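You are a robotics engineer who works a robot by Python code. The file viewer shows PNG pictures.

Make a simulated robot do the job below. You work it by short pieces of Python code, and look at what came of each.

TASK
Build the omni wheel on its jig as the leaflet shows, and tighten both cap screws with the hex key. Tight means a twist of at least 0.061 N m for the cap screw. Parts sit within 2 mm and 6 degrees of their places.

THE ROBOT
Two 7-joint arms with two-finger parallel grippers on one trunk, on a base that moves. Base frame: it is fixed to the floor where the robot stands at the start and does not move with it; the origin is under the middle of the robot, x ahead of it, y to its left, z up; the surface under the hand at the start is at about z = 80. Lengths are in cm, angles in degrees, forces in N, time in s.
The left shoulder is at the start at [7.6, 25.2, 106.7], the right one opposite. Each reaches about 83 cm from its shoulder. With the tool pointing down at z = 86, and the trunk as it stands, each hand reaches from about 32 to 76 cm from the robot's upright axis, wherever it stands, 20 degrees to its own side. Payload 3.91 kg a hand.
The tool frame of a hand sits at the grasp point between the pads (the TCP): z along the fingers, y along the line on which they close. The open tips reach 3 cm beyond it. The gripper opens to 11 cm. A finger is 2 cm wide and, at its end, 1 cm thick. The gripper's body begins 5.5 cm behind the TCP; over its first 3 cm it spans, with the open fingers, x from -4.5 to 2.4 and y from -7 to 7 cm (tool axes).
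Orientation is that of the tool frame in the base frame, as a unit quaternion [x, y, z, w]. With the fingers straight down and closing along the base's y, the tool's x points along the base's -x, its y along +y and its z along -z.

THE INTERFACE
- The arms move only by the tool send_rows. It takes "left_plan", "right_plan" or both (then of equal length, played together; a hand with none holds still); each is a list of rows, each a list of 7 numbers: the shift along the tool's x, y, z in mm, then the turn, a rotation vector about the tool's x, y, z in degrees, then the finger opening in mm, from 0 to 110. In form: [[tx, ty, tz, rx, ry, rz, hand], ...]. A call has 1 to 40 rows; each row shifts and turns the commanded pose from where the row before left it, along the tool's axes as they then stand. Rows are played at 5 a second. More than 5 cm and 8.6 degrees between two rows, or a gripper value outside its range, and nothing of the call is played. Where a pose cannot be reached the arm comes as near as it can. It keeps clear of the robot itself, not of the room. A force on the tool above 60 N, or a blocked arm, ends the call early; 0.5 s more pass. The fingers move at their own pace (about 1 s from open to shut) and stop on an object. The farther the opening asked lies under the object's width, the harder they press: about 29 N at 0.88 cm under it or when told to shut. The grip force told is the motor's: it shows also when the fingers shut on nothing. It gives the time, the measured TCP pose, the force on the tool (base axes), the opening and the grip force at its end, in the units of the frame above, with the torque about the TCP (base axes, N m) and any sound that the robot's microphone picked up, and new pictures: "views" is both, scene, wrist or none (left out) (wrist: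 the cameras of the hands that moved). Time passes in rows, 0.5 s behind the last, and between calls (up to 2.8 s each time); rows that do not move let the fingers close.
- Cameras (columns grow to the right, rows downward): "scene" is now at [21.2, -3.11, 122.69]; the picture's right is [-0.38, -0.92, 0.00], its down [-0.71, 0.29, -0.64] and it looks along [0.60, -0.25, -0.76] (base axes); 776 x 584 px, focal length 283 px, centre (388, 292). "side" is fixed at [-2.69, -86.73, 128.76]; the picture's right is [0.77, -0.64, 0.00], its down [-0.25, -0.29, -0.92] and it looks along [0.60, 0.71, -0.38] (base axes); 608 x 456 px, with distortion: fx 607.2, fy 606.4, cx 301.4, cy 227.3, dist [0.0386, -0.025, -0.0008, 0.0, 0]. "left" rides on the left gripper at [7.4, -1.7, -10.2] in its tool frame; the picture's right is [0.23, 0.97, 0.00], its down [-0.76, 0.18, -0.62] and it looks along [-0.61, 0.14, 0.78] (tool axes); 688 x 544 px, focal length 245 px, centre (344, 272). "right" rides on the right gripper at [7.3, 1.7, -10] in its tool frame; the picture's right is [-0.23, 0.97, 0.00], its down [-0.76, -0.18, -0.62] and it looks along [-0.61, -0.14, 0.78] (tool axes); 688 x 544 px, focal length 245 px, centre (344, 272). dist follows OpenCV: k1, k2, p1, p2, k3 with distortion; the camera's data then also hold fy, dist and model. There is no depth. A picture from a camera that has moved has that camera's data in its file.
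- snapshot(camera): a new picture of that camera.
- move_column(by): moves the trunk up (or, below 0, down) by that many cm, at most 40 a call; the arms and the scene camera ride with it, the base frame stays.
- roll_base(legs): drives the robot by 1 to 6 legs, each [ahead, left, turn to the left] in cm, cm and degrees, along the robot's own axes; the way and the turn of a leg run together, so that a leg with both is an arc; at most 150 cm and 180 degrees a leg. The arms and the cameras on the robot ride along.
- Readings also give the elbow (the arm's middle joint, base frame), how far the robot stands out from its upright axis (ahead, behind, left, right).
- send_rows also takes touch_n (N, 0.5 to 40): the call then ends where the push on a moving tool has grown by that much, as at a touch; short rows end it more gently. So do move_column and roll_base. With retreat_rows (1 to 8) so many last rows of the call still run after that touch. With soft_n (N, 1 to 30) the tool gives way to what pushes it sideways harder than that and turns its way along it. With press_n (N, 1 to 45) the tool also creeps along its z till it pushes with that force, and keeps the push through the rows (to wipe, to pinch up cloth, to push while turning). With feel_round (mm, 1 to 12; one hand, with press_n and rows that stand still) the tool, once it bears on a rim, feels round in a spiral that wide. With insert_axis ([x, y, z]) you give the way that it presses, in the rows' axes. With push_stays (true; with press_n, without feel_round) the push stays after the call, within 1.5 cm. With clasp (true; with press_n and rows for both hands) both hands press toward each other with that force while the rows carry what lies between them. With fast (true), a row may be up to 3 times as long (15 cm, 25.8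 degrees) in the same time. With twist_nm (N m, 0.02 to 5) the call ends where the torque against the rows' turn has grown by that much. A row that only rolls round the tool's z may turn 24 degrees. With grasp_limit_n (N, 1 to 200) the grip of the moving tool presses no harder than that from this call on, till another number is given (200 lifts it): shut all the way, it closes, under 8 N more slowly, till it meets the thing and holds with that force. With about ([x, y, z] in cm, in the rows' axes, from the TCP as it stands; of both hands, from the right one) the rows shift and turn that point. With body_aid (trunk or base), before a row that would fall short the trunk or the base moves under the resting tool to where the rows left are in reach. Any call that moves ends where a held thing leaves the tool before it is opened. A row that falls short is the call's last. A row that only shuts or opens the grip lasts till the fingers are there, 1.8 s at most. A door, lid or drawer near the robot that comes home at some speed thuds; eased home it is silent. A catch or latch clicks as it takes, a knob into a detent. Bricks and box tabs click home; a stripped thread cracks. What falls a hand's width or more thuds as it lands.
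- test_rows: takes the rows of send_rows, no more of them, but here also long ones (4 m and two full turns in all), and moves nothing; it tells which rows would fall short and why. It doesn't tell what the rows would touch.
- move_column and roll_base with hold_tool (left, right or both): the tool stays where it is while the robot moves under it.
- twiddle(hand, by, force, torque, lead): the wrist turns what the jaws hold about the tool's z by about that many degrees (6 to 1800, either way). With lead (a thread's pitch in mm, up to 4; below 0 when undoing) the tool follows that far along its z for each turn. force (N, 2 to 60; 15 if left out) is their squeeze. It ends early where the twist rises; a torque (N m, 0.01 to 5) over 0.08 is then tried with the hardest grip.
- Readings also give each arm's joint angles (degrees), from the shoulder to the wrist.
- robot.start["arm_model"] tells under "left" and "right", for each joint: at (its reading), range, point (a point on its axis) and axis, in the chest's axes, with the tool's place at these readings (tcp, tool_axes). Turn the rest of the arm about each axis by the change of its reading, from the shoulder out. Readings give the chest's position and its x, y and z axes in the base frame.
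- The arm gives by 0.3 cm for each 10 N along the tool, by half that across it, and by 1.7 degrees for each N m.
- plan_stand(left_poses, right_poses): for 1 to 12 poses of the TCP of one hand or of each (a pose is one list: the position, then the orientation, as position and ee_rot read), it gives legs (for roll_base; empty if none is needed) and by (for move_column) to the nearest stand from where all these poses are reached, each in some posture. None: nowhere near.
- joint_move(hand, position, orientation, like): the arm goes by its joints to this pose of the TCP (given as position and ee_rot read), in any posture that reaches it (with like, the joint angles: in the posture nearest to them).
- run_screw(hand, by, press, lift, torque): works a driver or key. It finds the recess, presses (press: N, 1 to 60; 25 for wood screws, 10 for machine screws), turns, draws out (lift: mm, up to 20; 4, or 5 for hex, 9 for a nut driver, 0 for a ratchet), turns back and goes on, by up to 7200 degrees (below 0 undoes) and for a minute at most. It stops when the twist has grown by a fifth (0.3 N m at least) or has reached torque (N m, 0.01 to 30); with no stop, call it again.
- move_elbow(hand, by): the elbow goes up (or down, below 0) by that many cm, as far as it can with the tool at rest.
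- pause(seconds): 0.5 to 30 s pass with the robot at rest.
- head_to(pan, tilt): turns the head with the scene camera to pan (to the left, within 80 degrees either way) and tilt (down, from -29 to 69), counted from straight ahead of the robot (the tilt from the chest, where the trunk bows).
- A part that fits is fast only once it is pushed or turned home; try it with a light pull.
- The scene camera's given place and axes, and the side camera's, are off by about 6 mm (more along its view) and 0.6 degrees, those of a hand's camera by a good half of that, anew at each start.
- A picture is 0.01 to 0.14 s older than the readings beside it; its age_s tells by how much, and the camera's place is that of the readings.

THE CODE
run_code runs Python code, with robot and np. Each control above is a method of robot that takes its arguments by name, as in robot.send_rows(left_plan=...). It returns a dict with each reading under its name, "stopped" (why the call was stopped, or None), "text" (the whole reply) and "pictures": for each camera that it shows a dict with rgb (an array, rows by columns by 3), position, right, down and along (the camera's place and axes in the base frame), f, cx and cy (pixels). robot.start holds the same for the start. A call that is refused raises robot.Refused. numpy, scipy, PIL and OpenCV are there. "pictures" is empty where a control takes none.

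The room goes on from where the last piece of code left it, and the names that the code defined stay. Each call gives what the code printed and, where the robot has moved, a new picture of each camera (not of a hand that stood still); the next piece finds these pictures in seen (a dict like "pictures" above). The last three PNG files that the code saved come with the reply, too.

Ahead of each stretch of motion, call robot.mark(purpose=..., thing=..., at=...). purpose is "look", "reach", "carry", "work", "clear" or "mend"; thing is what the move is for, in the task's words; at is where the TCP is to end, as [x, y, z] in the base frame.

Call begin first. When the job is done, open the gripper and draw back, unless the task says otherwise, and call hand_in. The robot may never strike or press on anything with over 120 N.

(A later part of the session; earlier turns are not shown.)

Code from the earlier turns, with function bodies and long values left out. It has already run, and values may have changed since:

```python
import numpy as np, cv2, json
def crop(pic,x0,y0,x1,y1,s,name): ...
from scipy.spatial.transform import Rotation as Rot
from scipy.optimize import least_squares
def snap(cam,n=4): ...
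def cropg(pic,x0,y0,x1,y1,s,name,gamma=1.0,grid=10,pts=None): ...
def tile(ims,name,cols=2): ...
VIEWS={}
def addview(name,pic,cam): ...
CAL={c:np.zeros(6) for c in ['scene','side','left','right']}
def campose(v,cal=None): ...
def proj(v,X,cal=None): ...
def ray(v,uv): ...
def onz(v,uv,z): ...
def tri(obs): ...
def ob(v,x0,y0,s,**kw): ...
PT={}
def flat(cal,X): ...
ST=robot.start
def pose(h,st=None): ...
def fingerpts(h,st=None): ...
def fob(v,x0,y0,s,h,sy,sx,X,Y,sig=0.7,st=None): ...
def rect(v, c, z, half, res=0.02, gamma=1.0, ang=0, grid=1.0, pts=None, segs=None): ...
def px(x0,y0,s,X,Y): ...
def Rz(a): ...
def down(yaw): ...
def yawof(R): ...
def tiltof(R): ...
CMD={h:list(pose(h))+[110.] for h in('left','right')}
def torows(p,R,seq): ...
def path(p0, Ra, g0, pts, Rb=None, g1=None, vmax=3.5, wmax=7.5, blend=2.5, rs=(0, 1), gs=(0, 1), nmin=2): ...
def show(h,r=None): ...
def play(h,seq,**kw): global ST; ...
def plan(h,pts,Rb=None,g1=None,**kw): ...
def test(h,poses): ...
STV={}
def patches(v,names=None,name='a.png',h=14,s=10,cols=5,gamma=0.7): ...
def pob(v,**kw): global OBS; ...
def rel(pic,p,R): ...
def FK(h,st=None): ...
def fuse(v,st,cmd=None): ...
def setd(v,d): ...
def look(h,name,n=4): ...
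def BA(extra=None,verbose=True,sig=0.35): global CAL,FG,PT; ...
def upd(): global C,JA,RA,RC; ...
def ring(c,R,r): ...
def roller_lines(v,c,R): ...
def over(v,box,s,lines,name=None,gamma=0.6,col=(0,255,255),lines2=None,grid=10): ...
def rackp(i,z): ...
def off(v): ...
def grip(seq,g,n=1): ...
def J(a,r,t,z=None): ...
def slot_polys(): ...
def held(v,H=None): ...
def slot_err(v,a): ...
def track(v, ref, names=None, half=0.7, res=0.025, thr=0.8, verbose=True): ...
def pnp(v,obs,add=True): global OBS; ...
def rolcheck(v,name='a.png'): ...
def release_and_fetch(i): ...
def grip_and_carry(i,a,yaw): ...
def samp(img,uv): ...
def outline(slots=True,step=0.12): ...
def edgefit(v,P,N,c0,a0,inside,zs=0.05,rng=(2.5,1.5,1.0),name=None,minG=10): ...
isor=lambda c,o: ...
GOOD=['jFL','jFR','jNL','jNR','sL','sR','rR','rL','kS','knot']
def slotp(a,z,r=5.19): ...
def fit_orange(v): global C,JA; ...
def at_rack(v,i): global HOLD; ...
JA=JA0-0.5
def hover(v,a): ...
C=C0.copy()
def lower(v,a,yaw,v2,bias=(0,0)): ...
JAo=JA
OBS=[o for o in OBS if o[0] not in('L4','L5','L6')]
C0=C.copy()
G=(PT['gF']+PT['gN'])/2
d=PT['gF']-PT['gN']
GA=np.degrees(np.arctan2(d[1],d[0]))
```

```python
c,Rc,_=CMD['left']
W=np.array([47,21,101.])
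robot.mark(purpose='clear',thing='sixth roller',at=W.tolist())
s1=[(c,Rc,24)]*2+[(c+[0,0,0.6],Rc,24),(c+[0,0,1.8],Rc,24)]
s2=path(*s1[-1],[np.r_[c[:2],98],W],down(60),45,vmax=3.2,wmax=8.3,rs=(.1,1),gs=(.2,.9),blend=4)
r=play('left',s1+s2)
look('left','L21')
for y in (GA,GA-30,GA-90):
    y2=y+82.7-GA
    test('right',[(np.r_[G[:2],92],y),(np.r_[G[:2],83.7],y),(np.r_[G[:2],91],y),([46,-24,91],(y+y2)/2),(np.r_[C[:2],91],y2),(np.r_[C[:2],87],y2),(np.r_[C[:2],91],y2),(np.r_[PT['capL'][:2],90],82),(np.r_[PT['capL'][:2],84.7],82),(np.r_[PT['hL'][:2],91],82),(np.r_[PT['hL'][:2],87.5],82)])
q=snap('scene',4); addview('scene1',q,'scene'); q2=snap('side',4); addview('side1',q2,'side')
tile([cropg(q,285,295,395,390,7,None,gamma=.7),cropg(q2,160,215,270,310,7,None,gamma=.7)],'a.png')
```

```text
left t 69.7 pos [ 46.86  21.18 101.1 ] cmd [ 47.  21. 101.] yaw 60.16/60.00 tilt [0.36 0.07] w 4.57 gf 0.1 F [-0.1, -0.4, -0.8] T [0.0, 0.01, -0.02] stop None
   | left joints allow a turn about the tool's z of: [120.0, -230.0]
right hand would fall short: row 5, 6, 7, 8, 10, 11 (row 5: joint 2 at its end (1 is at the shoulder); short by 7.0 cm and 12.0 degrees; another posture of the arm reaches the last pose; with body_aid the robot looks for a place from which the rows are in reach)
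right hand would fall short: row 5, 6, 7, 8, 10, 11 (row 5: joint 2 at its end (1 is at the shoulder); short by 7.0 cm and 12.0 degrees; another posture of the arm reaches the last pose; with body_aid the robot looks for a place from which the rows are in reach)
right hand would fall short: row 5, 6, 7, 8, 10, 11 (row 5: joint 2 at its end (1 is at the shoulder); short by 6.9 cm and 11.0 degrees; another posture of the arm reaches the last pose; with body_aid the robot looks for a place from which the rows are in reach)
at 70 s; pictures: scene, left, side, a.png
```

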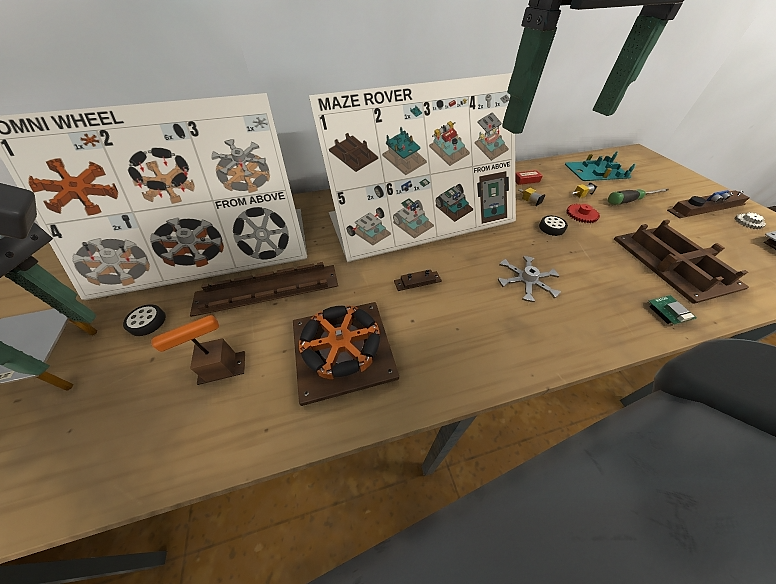

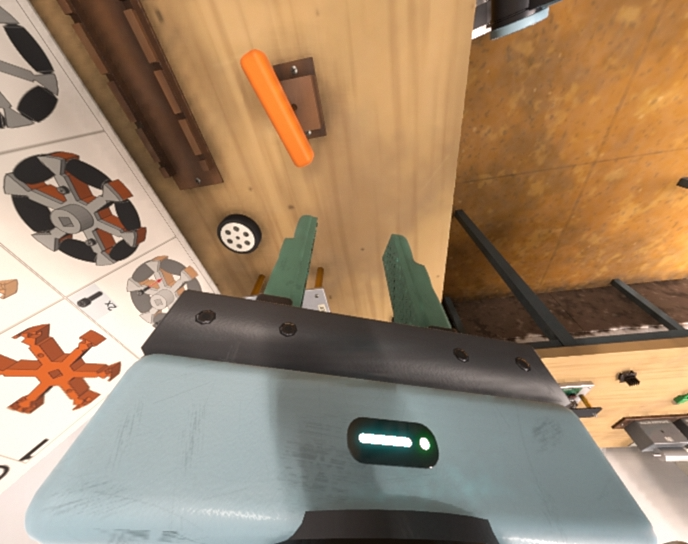

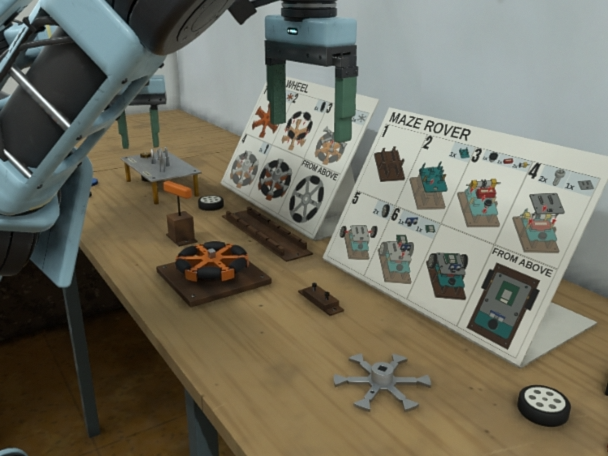

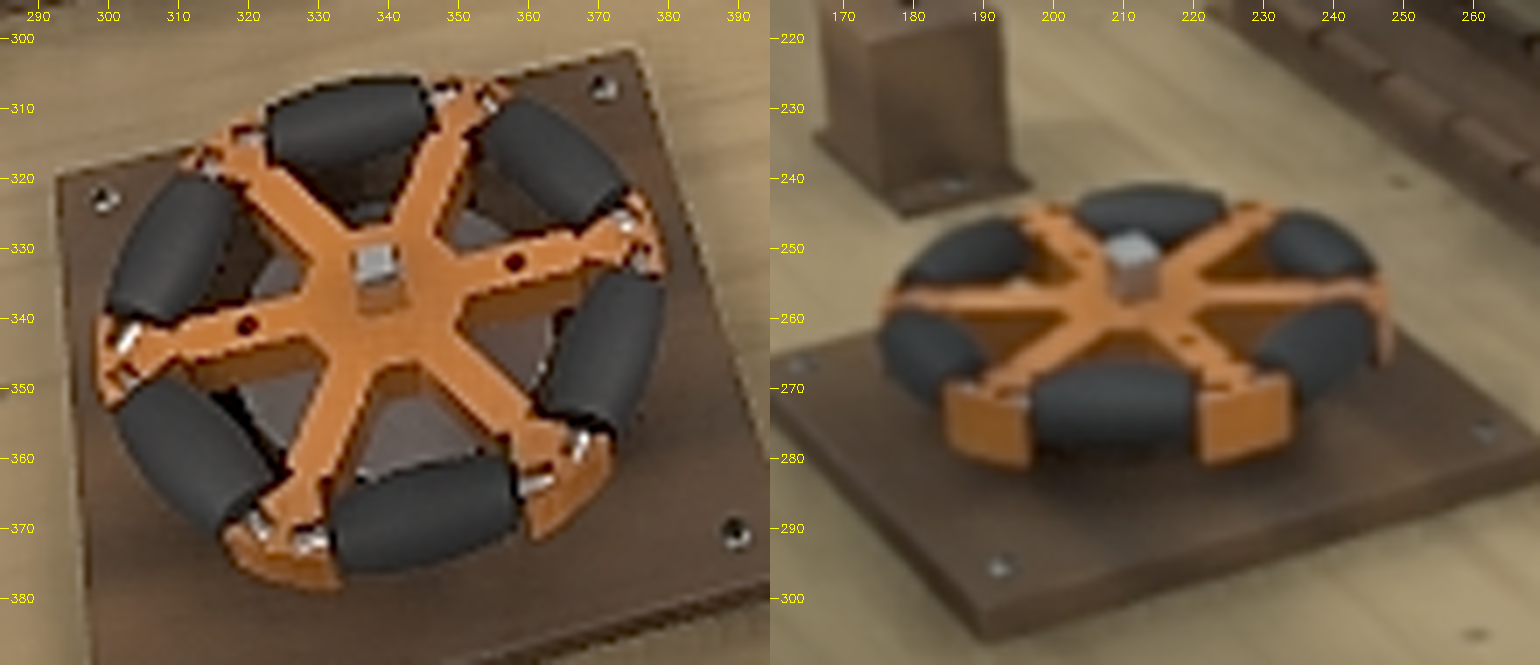

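```python
def fkq(h,q,st=None,elbow=False):
    st=st or ST; m=robot.start['arm_model'][h]; dq=np.array(q)-np.array(m['at'])
    p=np.array(m['point'][3] if elbow else m['tcp'],float); R=np.array(m['tool_axes']).T
    for j in range(2 if elbow else 6,-1,-1):
        a=np.array(m['axis'][j]); Q=cv2.Rodrigues(a/np.linalg.norm(a)*np.radians(dq[j]))[0]; c=np.array(m['point'][j]); p=c+Q@(p-c); R=Q@R
    A=np.array(st['chest axes']).T
    return np.array(st['chest position'])+A@p, A@R
def ik(h,p,R,q0,w=0.002):
    rg=np.array(robot.start['arm_model'][h]['range']); q0=np.clip(q0,rg[:,0]+.1,rg[:,1]-.1)
    def f(q):
        a,B=fkq(h,q); return np.r_[a-p,20*cv2.Rodrigues(B@R.T)[0].ravel(),w*(q-q0)]
    s=least_squares(f,q0,bounds=(rg[:,0],rg[:,1])); return s.x,np.linalg.norm(s.fun[:6])
rg=np.array(robot.start['arm_model']['right']['range']); rng=np.random.default_rng(0); sol=[]
for k in range(60):
    q,e=ik('right',np.r_[46.1,-1.6,87.5],down(82),rng.uniform(rg[:,0],rg[:,1]))
    if e<0.05: sol.append(q)
for q in sorted(sol,key=lambda q:(q[5]>0,q[0])): print(q.round(0),fkq('right',q,elbow=True)[0].round(0),np.minimum(q-rg[:,0],rg[:,1]-q).min().round(0))
print(STV['L19']['left_joint angles'],STV['L19']['left_elbow'],ST['left_joint angles'],ST['right_joint angles'])
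```

```text
[  98.   11.  -63.  102.   69. -115.   -2.] [ 38. -29.  94.] 0.0
[  98.   11.  -63.  102.   69. -115.   -2.] [ 38. -29.  94.] 0.0
[  98.   11.  -63.  102.   69. -115.   -2.] [ 38. -29.  94.] 0.0
[  98.   11.  -63.  102.   69. -115.   -2.] [ 38. -29.  94.] 0.0
[  98.   11.  -63.  102.   69. -115.   -2.] [ 38. -29.  94.] 0.0
[  98.   11.  -63.  102.   69. -115.   -2.] [ 38. -29.  94.] 0.0
[  98.   11.  -63.  102.   69. -115.   -2.] [ 38. -29.  94.] 0.0
[117.  17. -85. 102.  86. -94.   3.] [ 40. -32. 104.] 21.0
[ 136.   15. -106.  102.  101.  -75.    1.] [ 40. -31. 114.] 34.0
[ 145.   11. -117.  102.  110.  -65.   -2.] [ 39. -29. 119.] 25.0
[ 159.    1. -134.  102.  -50.   49.  168.] [ 35. -24. 125.] 4.0
[ 169.  -11. -147.  102.  -25.   39.  149.] [ 32. -17. 129.] 0.0
[ 169.  -11. -147.  102.  -25.   39.  149.] [ 32. -17. 129.] 0.0
[124.3, 11.9, -93.9, 92.0, -87.8, 86.5, -139.3] [40.78, 29.02, 107.92] [141.2, 46.6, -90.9, 110.3, -73.2, 97.5, -54.9] [12.5, 135.8, 39.4, 100.1, 133.9, -92.3, 34.8]
at 70 s; pictures: none, as the robot has not moved
```

```python
H=np.r_[G[:2],97.]
qh,e=ik('right',H,down(GA),np.array([130,50,-90,90,85,-95,10.])); print(qh.round(1),e,fkq('right',qh,elbow=True)[0])
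q=qh
for p_,y in [(np.r_[G[:2],83.7],GA),([46,-24,91],50),(np.r_[C[:2],87],82),(np.r_[54.5,-23,84.7],82)]:
    q,e=ik('right',np.array(p_),down(y),q); print(q.round(0),round(e,3),fkq('right',q,elbow=True)[0].round(0))
q0=np.array(ST['right_joint angles'])
for t in np.linspace(0,1,11):
    q=q0+(qh-q0)*t; p_,R_=fkq('right',q); print(p_.round(1),R_[:,2].round(2),fkq('right',q,elbow=True)[0].round(0))
```

```text
[ 133.5   74.2  -88.1  104.2   96.4 -101.9   11.6] 0.0002847144327365672 [ 19.268 -56.423 109.363]
[121.  75. -96. 106.  88. -83.  12.] 0.0 [ 19. -57. 106.]
[128.  53. -92. 117.  95. -91.  14.] 0.0 [ 30. -50. 109.]
[123.  22. -93. 106.  91. -87.   2.] 0.0 [ 40. -35. 108.]
[122.  43. -95.  97.  89. -85. -28.] 0.001 [ 34. -46. 107.]
[ 44.5 -31.4 114.1] [ 0. -0. -1.] [ 18. -47. 130.]
[ 42.6 -39.2 115. ] [ 0.06 -0.01 -1.  ] [ 13. -50. 129.]
[ 40.1 -45.7 114.1] [ 0.1   0.02 -1.  ] [  9. -53. 126.]
[ 37.8 -50.5 111.7] [ 0.12  0.07 -0.99] [  6. -55. 122.]
[ 36.5 -53.2 108.1] [ 0.12  0.13 -0.98] [  5. -56. 118.]
[ 36.5 -54.  104.1] [ 0.11  0.18 -0.98] [  5. -58. 114.]
[ 37.7 -53.2 100.6] [ 0.08  0.23 -0.97] [  6. -58. 111.]
[ 39.7 -51.2  98. ] [ 0.05  0.24 -0.97] [  9. -59. 108.]
[ 42.  -48.5  96.5] [ 0.02  0.2  -0.98] [ 12. -58. 107.]
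[ 44.4 -45.8  96.2] [-0.    0.13 -0.99] [ 16. -58. 108.]
[ 46.6 -43.6  97. ] [-0.  0. -1.] [ 19. -56. 109.]
at 70 s; pictures: none, as the robot has not moved
```

```python
H=np.r_[G[:2],95.]
robot.mark(purpose='reach',thing='grey hub half',at=[round(G[0],2),round(G[1],2),83.8])
r=robot.joint_move(hand='right',position=H.tolist(),orientation=Rot.from_matrix(down(GA)).as_quat().tolist(),like=[131,72,-92,105,95,-97,12]); ST=r
CMD['right']=[H,down(GA),110.]; show('right'); print(r['right_joint angles'],r['chest position'],r['left_position'])
look('right','R1')
y=GA;y2=82.7
test('right',[(np.r_[G[:2],83.7],y),(np.r_[G[:2],91],y),([46,-24,91],(y+y2)/2),(np.r_[C[:2],91],y2),(np.r_[C[:2],87],y2),(np.r_[C[:2],91],y2),(np.r_[PT['capL'][:2],90],82),(np.r_[PT['capL'][:2],84.7],82),(np.r_[PT['hL'][:2],91],82),(np.r_[PT['hL'][:2],87.5],82)])
patches('R1',['gF','gN','gT','sL','sR','jNR','jFR','jNL','jFL','post'],'c.png')
cropg(VIEWS['R1'],250,100,430,260,7,'a.png',gamma=1.2)
```

```text
right t 74.8 pos [ 46.54 -43.66  95.  ] cmd [ 46.58 -43.65  95.  ] yaw 19.11/19.17 tilt [-0.04  0.23] w 11.01 gf 0.1 F [0.1, -0.1, -0.3] T [-0.01, -0.02, -0.02] stop None
[128.9, 74.9, -86.0, 105.1, 94.7, -99.8, 11.6] [5.87, -0.01, 107.96] [46.84, 21.15, 101.11]
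every row is in reach
at 75 s; pictures: scene, right, side, c.png, a.png
```

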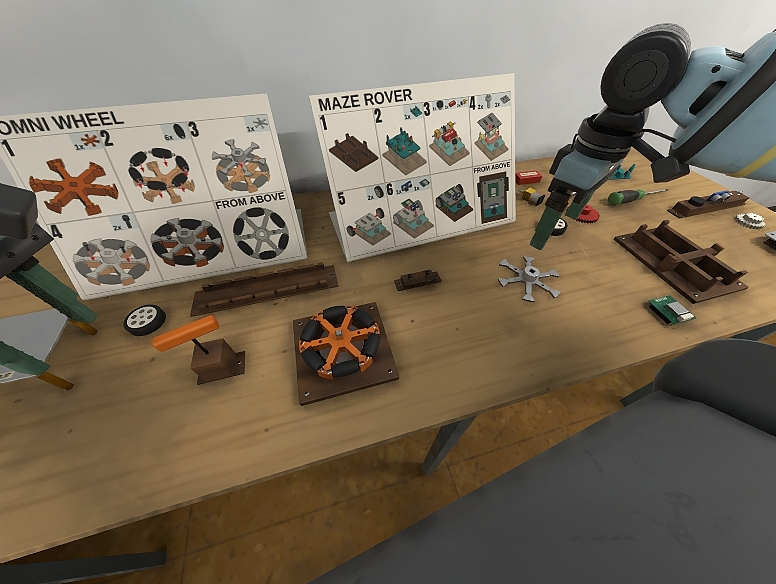

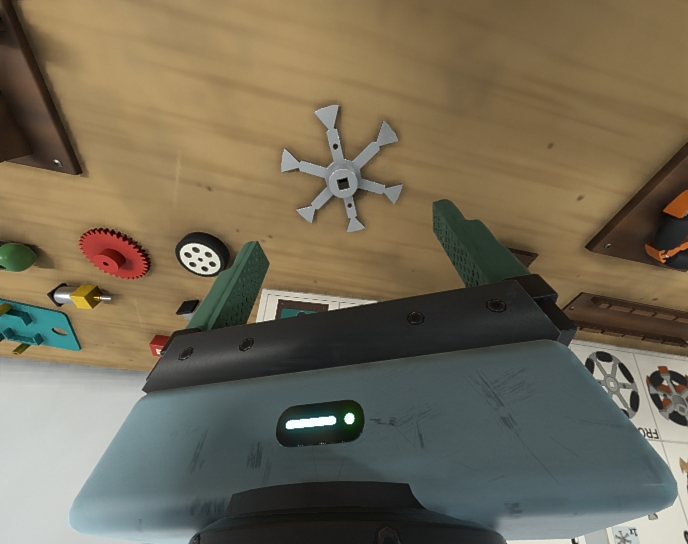

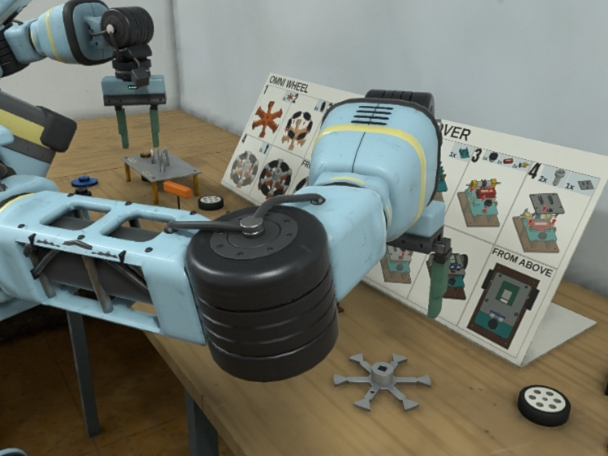

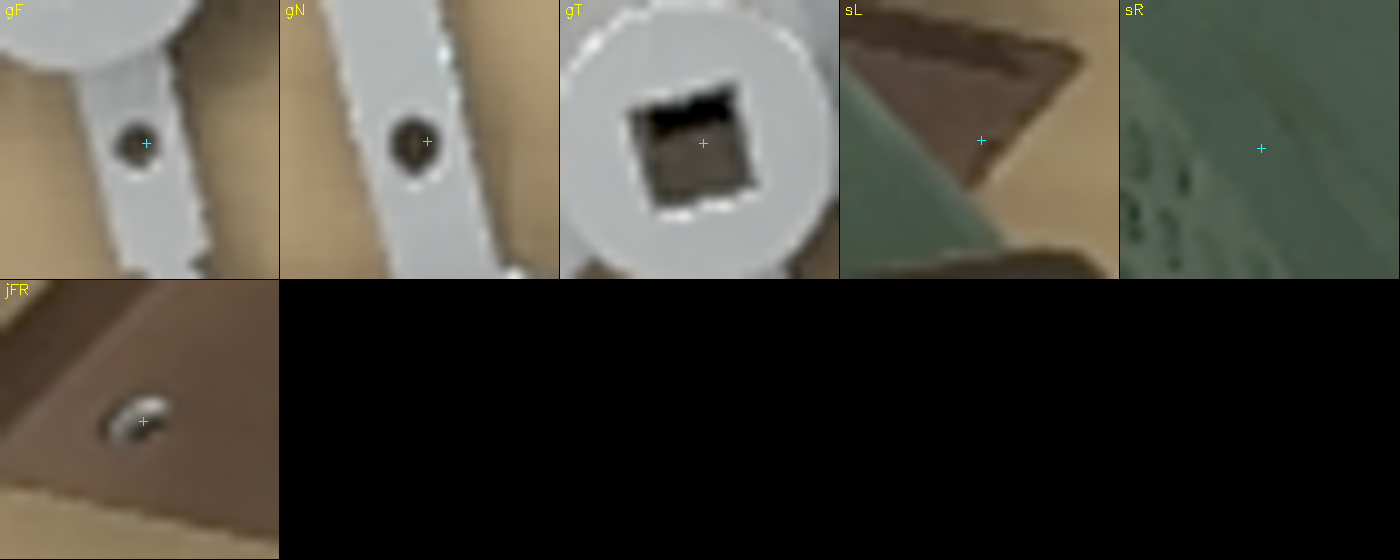

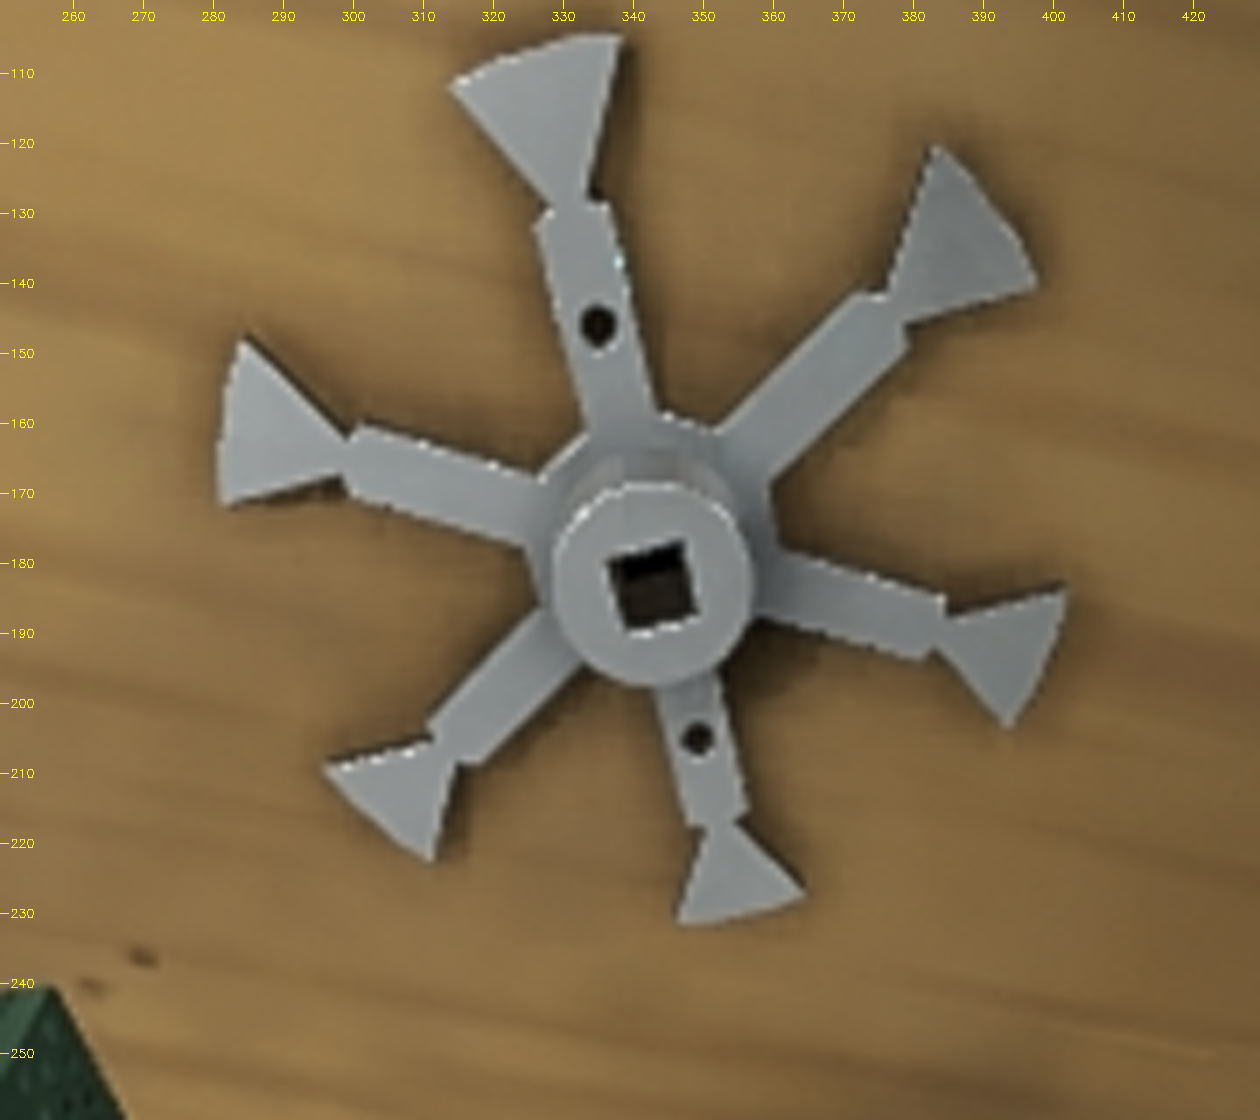

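```python
pob('R1',gF=(137,146),gN=(414,145),gT=(693,151),jFR=(146,427))
s=BA(flat,verbose=False); print(CAL['right'],VIEWS['R1']['d'])
G=(PT['gF']+PT['gN'])/2; d=PT['gF']-PT['gN']; GA=np.degrees(np.arctan2(d[1],d[0])); print(G,GA,PT['gT'],off('R1'))
GP,GN,GID=outline(False)
isgr=lambda c,o:(c[:,2]>0.9*c[:,0])&(c[:,0]>110)&(c[:,1]<1.15*c[:,0])&(c[:,2]>o[:,2]+15)
Gc,Ga,res,ok=edgefit('R1',GP,GN,G,GA-90,isgr,zs=.2); print(Gc,Ga+90,[res[ok&(GID==k)].mean().round(2).item() for k in range(6)])
g=np.r_[Gc[:2],83.82]+[0.03,0,0]
seq=plan('right',[g+[0,0,1.5]],down(Ga+90),42,vmax=2.2,gs=(0,.9))
r=play('right',seq+[(g+[0,0,z],down(Ga+90),42) for z in (0.6,0)])
look('right','R2'); Gc2,Ga2,res,ok=edgefit('R2',GP,GN,Gc,Ga,isgr,zs=.3,rng=(4,2.5,1.5,1),name='a.png')
V=VIEWS['R2']; print((Gc2-V['tp'])@V['tR'],yawof(V['tR'])-Ga2-90,off('R2'))
```

```text
[-0.111 -0.01  -0.937  0.15  -0.093  0.399] [-0.015  0.036 -0.032 -0.016  0.013 -0.012]
[ 46.596 -43.707  80.464] 19.215818384099787 [ 46.594 -43.696  82.138] [ 0.003  0.072 -0.026]
R1 edgefit [-0.035 -0.024  0.084  0.271] n 524 rms 0.21 mean -0.15
[ 46.561 -43.731  80.548] 19.487232185810328 [-0.2, -0.11, -0.15, -0.24, -0.06, -0.06]
right t 76.7 pos [ 46.63 -43.89  85.1 ] cmd [ 46.59 -43.73  83.82] yaw 19.22/19.49 tilt [ 0.59 -0.71] w 4.21 gf 0.1 F [-4.8, -0.1, 28.0] T [-0.66, -0.01, 0.0] stop None
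   | right joints allow a turn about the tool's z of: [160.0, -180.0]
R2 edgefit [ 0.259 -0.033 -0.015 -3.476] n 14 rms 0.36 mean 0.02
[-0.219  0.117  4.616] 3.1852889488643683 [-0.014  0.155 -1.328]
at 77 s; pictures: scene, right, side, a.png
```

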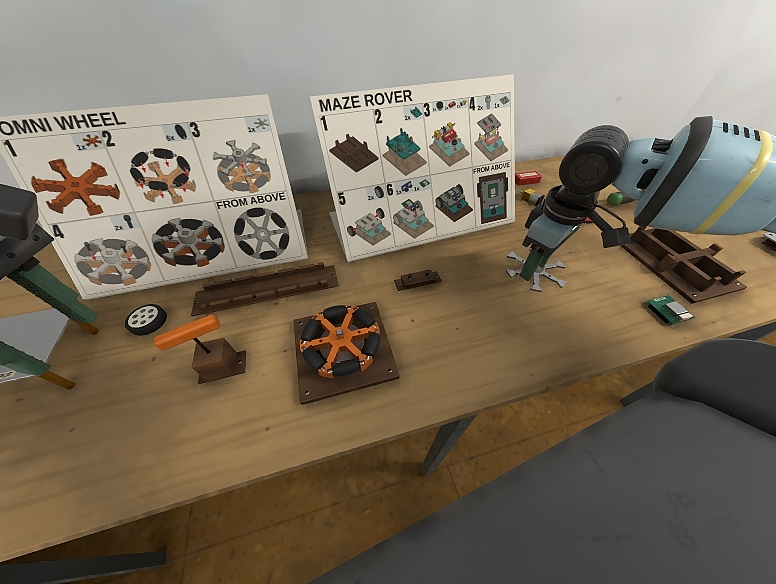

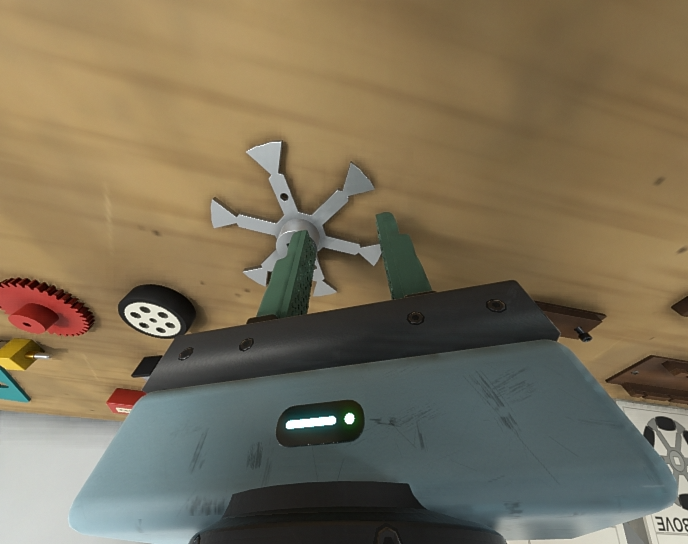

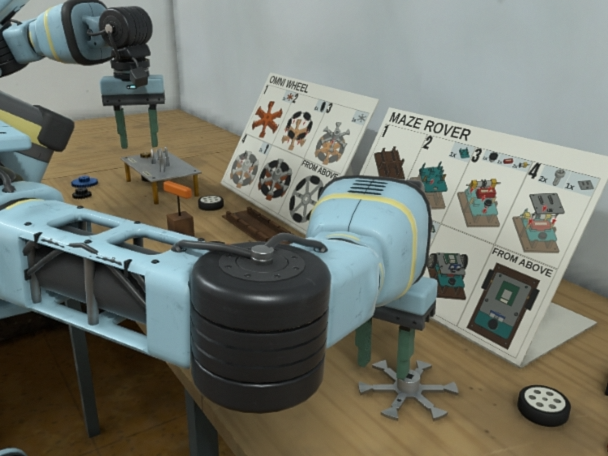

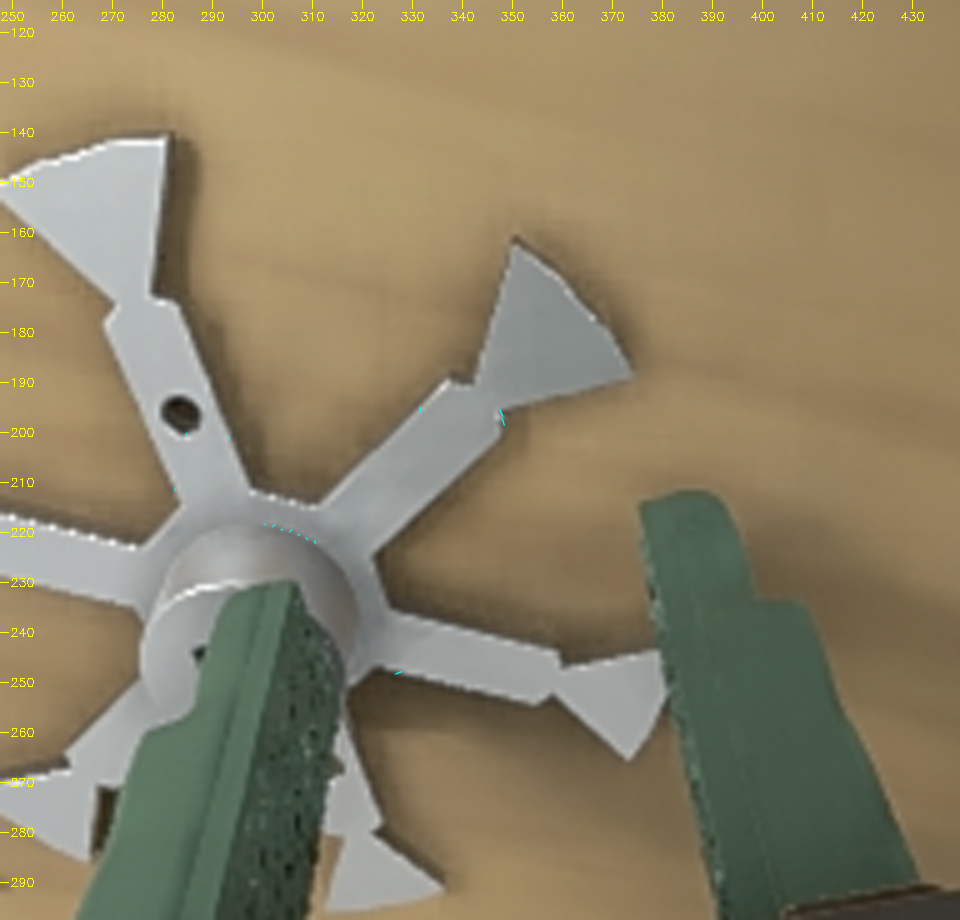

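```python
print(ST['text'])
h1=onz('R2',(284.2,196.8),80.5); t1=onz('R2',(264.5,143),80.5); d=h1-t1; a=np.degrees(np.arctan2(d[1],d[0])); c=h1+3*d/np.linalg.norm(d); print(h1,t1,a,c)
Gc2,Ga2,res,ok=edgefit('R2',GP,GN,c,a-90,isgr,zs=.3,rng=(5,4,2.5,1.5,1),name='a.png'); print(Gc2,Ga2+90,Gc2-Gc)
q2=snap('side',3); addview('side2',q2,'side'); cropg(q2,345,340,470,425,9,'b.png',gamma=.8)
```

```text
t: 76.7
left_position: [46.67, 21.22, 101.02]
left_ee_rot: [-0.5, 0.866, -0.002, 0.002]
left_force: [0.8, 0.4, 0.1]
left_ft_torque: [0.04, -0.05, 0.0]
left_grip_width: 4.57
left_gripper_force: 0.1
left_joint angles: [140.9, 46.5, -90.7, 110.4, -73.4, 97.6, -55.0]
left_elbow: [31.53, 47.27, 114.98]
right_position: [46.63, -43.89, 85.1]
right_ee_rot: [-0.167, 0.986, -0.007, 0.004]
right_force: [-4.8, -0.1, 28.0]
right_ft_torque: [-0.66, -0.01, 0.0]
right_grip_width: 4.21
right_gripper_force: 0.1
right_joint angles: [117.0, 75.7, -89.2, 106.3, 86.9, -86.5, 11.4]
right_elbow: [18.67, -56.89, 105.63]
right joints allow a turn about the tool's z of: [160.0, -180.0]
trunk travel left (down, up): [-33.1, 18.3]
robot x, y, heading: [-0.04, 0.1, 0.0]
stands out: [52.7, 31.1, 53.9, 63.1]
chest position: [5.74, 0.12, 107.91]
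chest axes: [[0.8503, -0.0009, -0.5263], [0.0002, 1.0, -0.0014], [0.5263, 0.0011, 0.8503]]
head pan, tilt: [-22.6, 49.8]
[ 45.123 -47.988  80.5  ] [ 42.056 -48.943  80.5  ] 17.30069963179571 [ 47.988 -47.096  80.5  ]
R2 edgefit [-0.034  0.13  -0.036  2.73 ] n 474 rms 0.2 mean -0.2
[ 47.954 -46.966  80.464] 20.03085808847719 [ 1.393 -3.235 -0.084]
at 77 s; pictures: a.png, b.png
```

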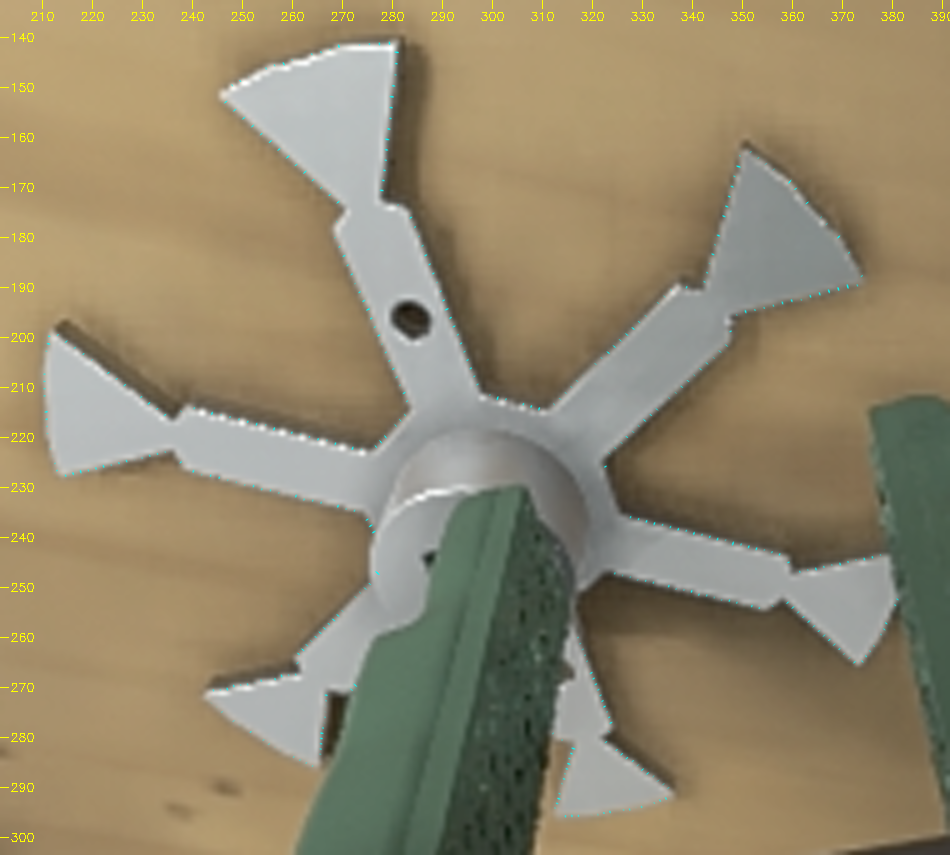

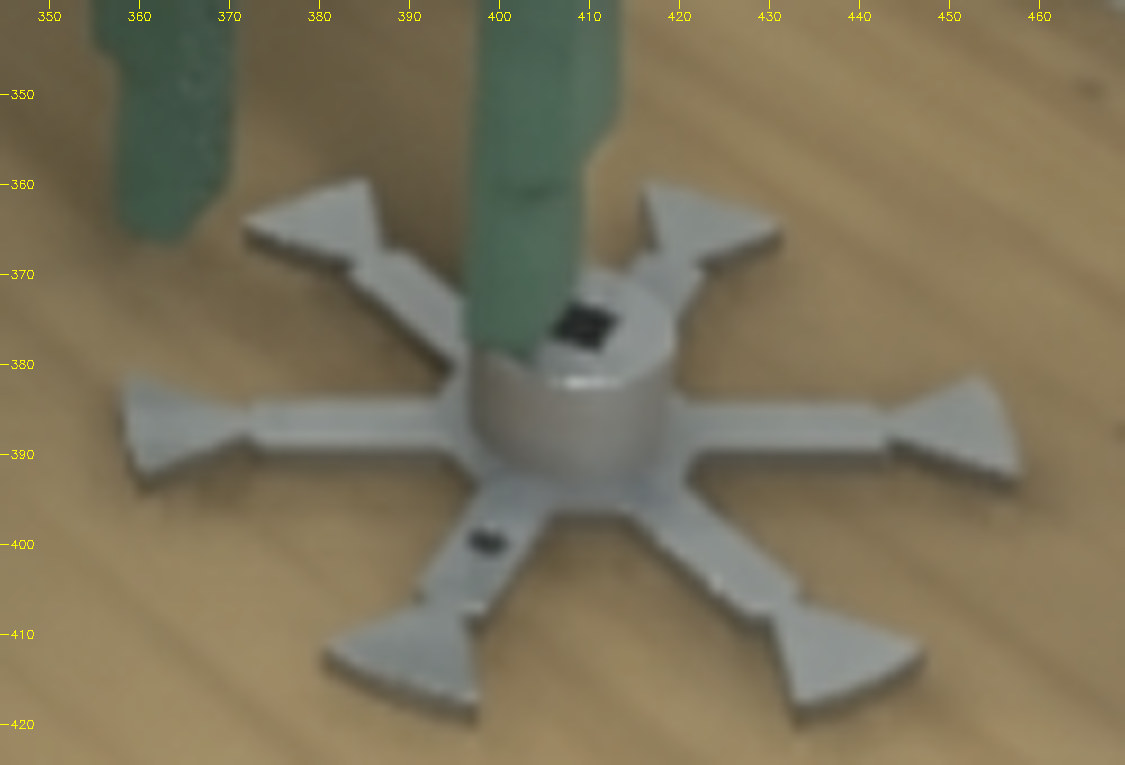

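```python
robot.mark(purpose='mend',thing='grey hub half',at=[round(Gc2[0],2),round(Gc2[1],2),86.2])
c=CMD['right'][0]
r=play('right',plan('right',[np.r_[c[:2],86.9],np.r_[Gc2[:2],86.9],np.r_[Gc2[:2],86.1]],down(Ga2+90),42,vmax=1.6,blend=0.9,rs=(.4,.9)))
look('right','R3'); Gc3,Ga3,res,ok=edgefit('R3',GP,GN,Gc2,Ga2,isgr,zs=.3,rng=(4,2.5,1.5,1),name='a.png')
V=VIEWS['R3']; print(Gc3,(Gc3-V['tp'])@V['tR'],yawof(V['tR'])-Ga3-90,off('R3'),tiltof(V['tR']))
```

```text
right t 78.2 pos [ 47.99 -46.95  86.16] cmd [ 47.95 -46.97  86.1 ] yaw 19.81/20.03 tilt [-0.09 -0.13] w 4.21 gf 0.1 F [-0.4, -0.6, -0.1] T [0.01, 0.02, -0.01] stop None
   | right joints allow a turn about the tool's z of: [160.0, -170.0]
R3 edgefit [-0.032  0.041  0.013 -0.014] n 415 rms 0.21 mean -0.21
[ 47.922 -46.925  80.477] [0.032 0.094 5.62 ] -0.22421086417402591 [-0.039  0.025  0.003] [-0.092 -0.123]
at 78 s; pictures: scene, right, side, a.png
```

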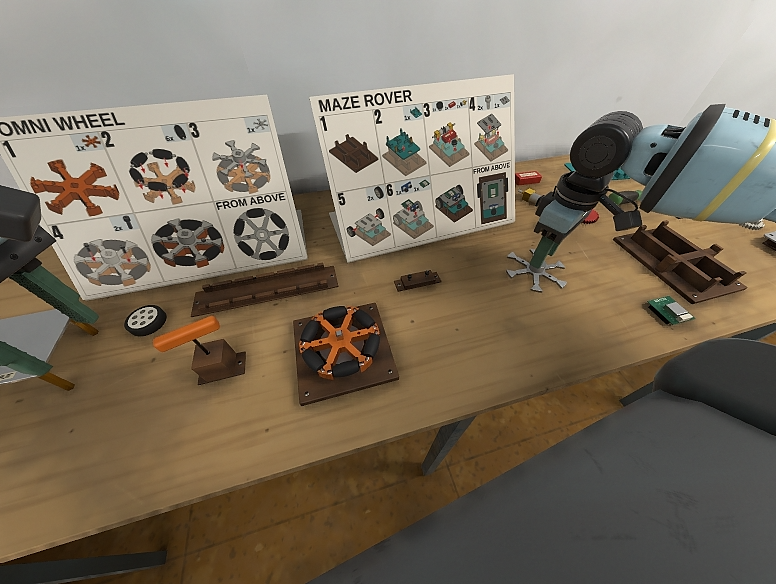

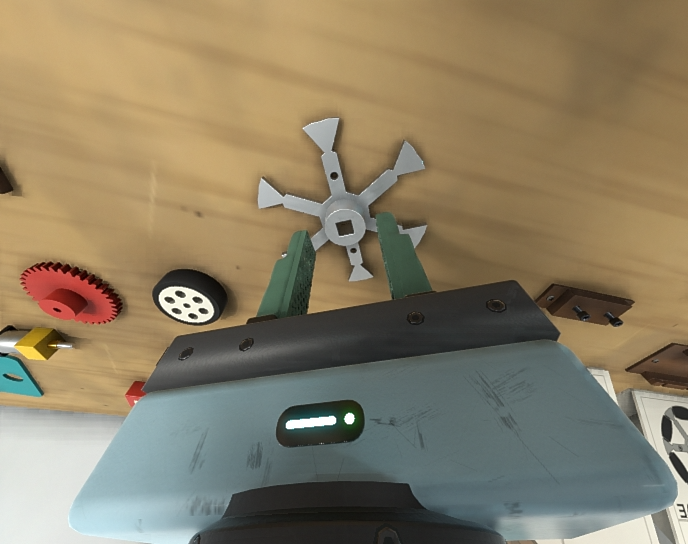

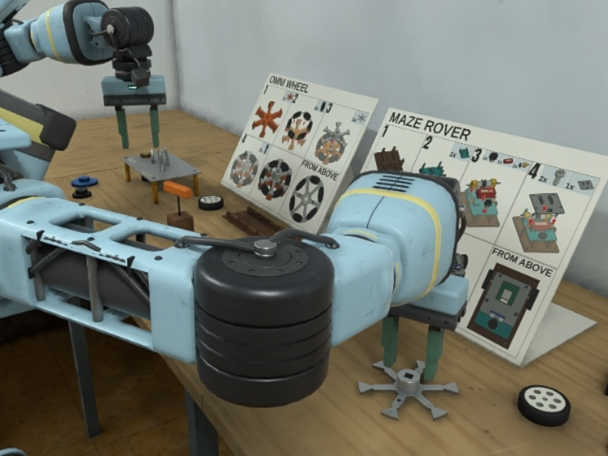

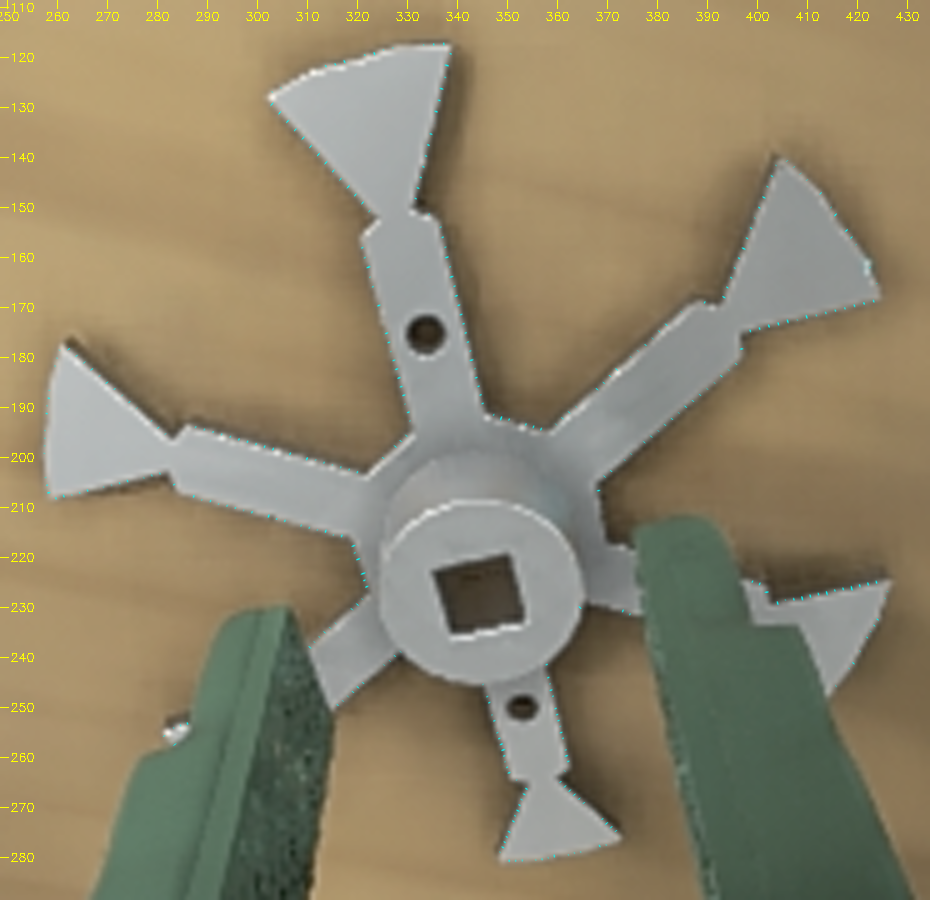

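```python
g=np.r_[Gc3[:2],83.8]+off('R3')*[1,1,0]
robot.mark(purpose='reach',thing='grey hub half',at=g.round(2).tolist())
r=play('right',plan('right',[g],vmax=0.7),touch_n=5)
if not r['stopped']:
    r=play('right',[(CMD['right'][0],CMD['right'][1],0)]*2,grasp_limit_n=20)
look('right','R4'); Gc4,Ga4,res,ok=edgefit('R4',GP,GN,Gc3,Ga3,isgr,zs=.3,rng=(4,2.5,1.5,1),name='a.png')
V=VIEWS['R4']; GH=(Gc4-V['tp'])@V['tR']; GY=Ga4-yawof(V['tR']); print(Gc4,GH,GY,off('R4'),tiltof(V['tR']))
```

```text
right t 79.8 pos [ 47.91 -46.97  83.81] cmd [ 47.88 -46.9   83.8 ] yaw 19.81/20.03 tilt [-0.07 -0.25] w 4.21 gf 0.1 F [0.0, 0.6, -0.1] T [-0.01, 0.02, 0.01] stop None
   | right joints allow a turn about the tool's z of: [160.0, -170.0]
right t 80.8 pos [ 47.91 -46.97  83.83] cmd [ 47.88 -46.9   83.8 ] yaw 19.81/20.03 tilt [-0.07 -0.25] w 2.7 gf 18.2 F [-0.6, -0.1, 1.0] T [0.0, -0.04, -0.01] stop None
   | left_mean force: [0.17, 0.04, -0.06]
   | right_mean force: [0.0, 0.2, 0.16]
   | right joints allow a turn about the tool's z of: [160.0, -170.0]
R4 edgefit [-0.001 -0.017 -0.005  0.018] n 386 rms 0.22 mean -0.22
[ 47.921 -46.942  80.471] [-0.012  0.036  3.365] -89.75206883645043 [-0.04   0.068 -0.036] [-0.024 -0.193]
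at 81 s; pictures: scene, right, side, a.png
```

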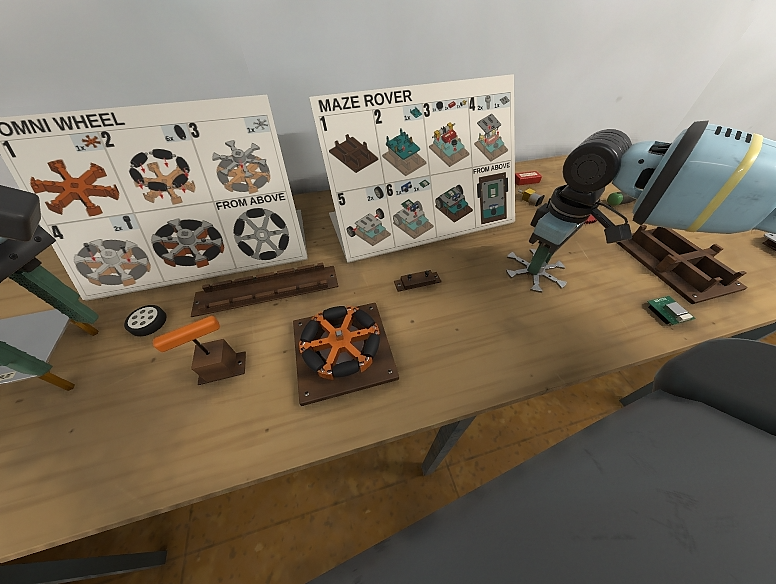

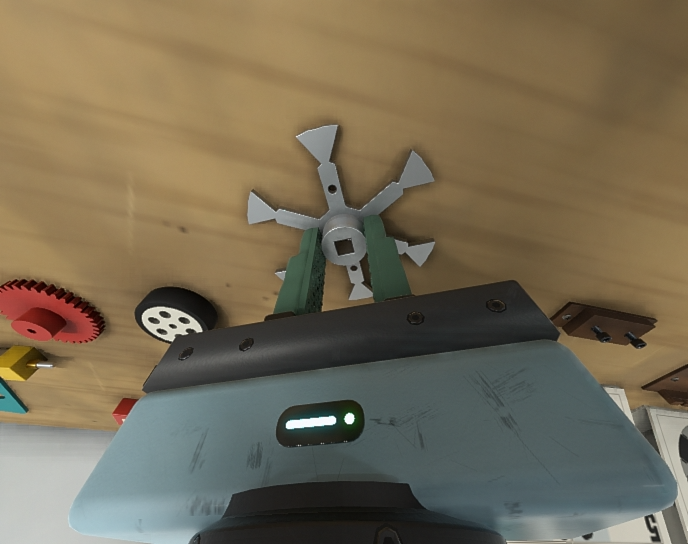

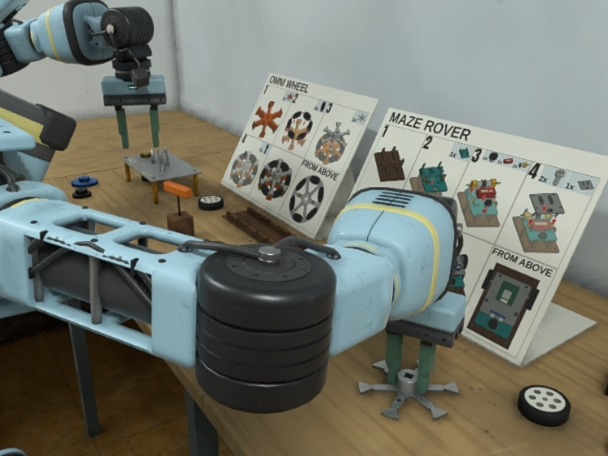

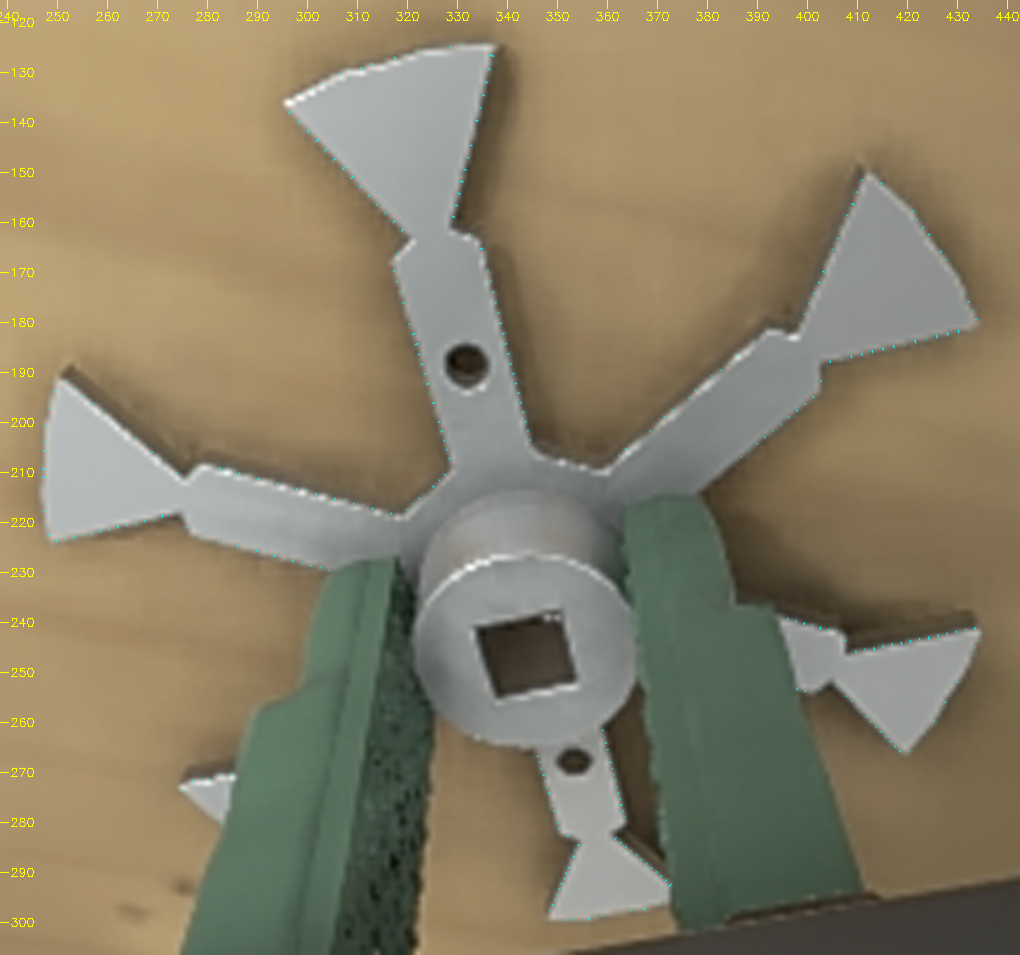

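```python
C=np.r_[PT['post'][:2],C0[2]]; JA=JAo
robot.mark(purpose='carry',thing='grey hub half',at=[round(C[0],2),round(C[1],2),87.8])
c,Rc,_=CMD['right']
s1=[(c+[0,0,0.6],Rc,0)]
s2=path(*s1[-1],[np.r_[c[:2],91.3],np.r_[C[:2],91.8],np.r_[C[:2],89.8]],down(JA-GY+0.2),0,vmax=3.2,rs=(.1,.88),blend=4)
r=play('right',s1+s2)
look('right','R5'); patches('R5',['jFL','jFR','jNL','jNR','sL','sR','rR','knot','kS','rNR'],'c.png')
cropg(VIEWS['R5'],230,105,450,320,6,'a.png',gamma=.9)
```

```text
right t 84.8 pos [45.86 -4.56 89.75] cmd [45.78 -4.61 89.8 ] yaw 81.40/81.67 tilt [ 0.16 -0.01] w 2.7 gf 17.4 F [0.4, -0.2, -0.6] T [-0.04, 0.02, 0.04] stop None
   | right joints allow a turn about the tool's z of: [170.0, -170.0]
at 85 s; pictures: scene, right, side, c.png, a.png
```

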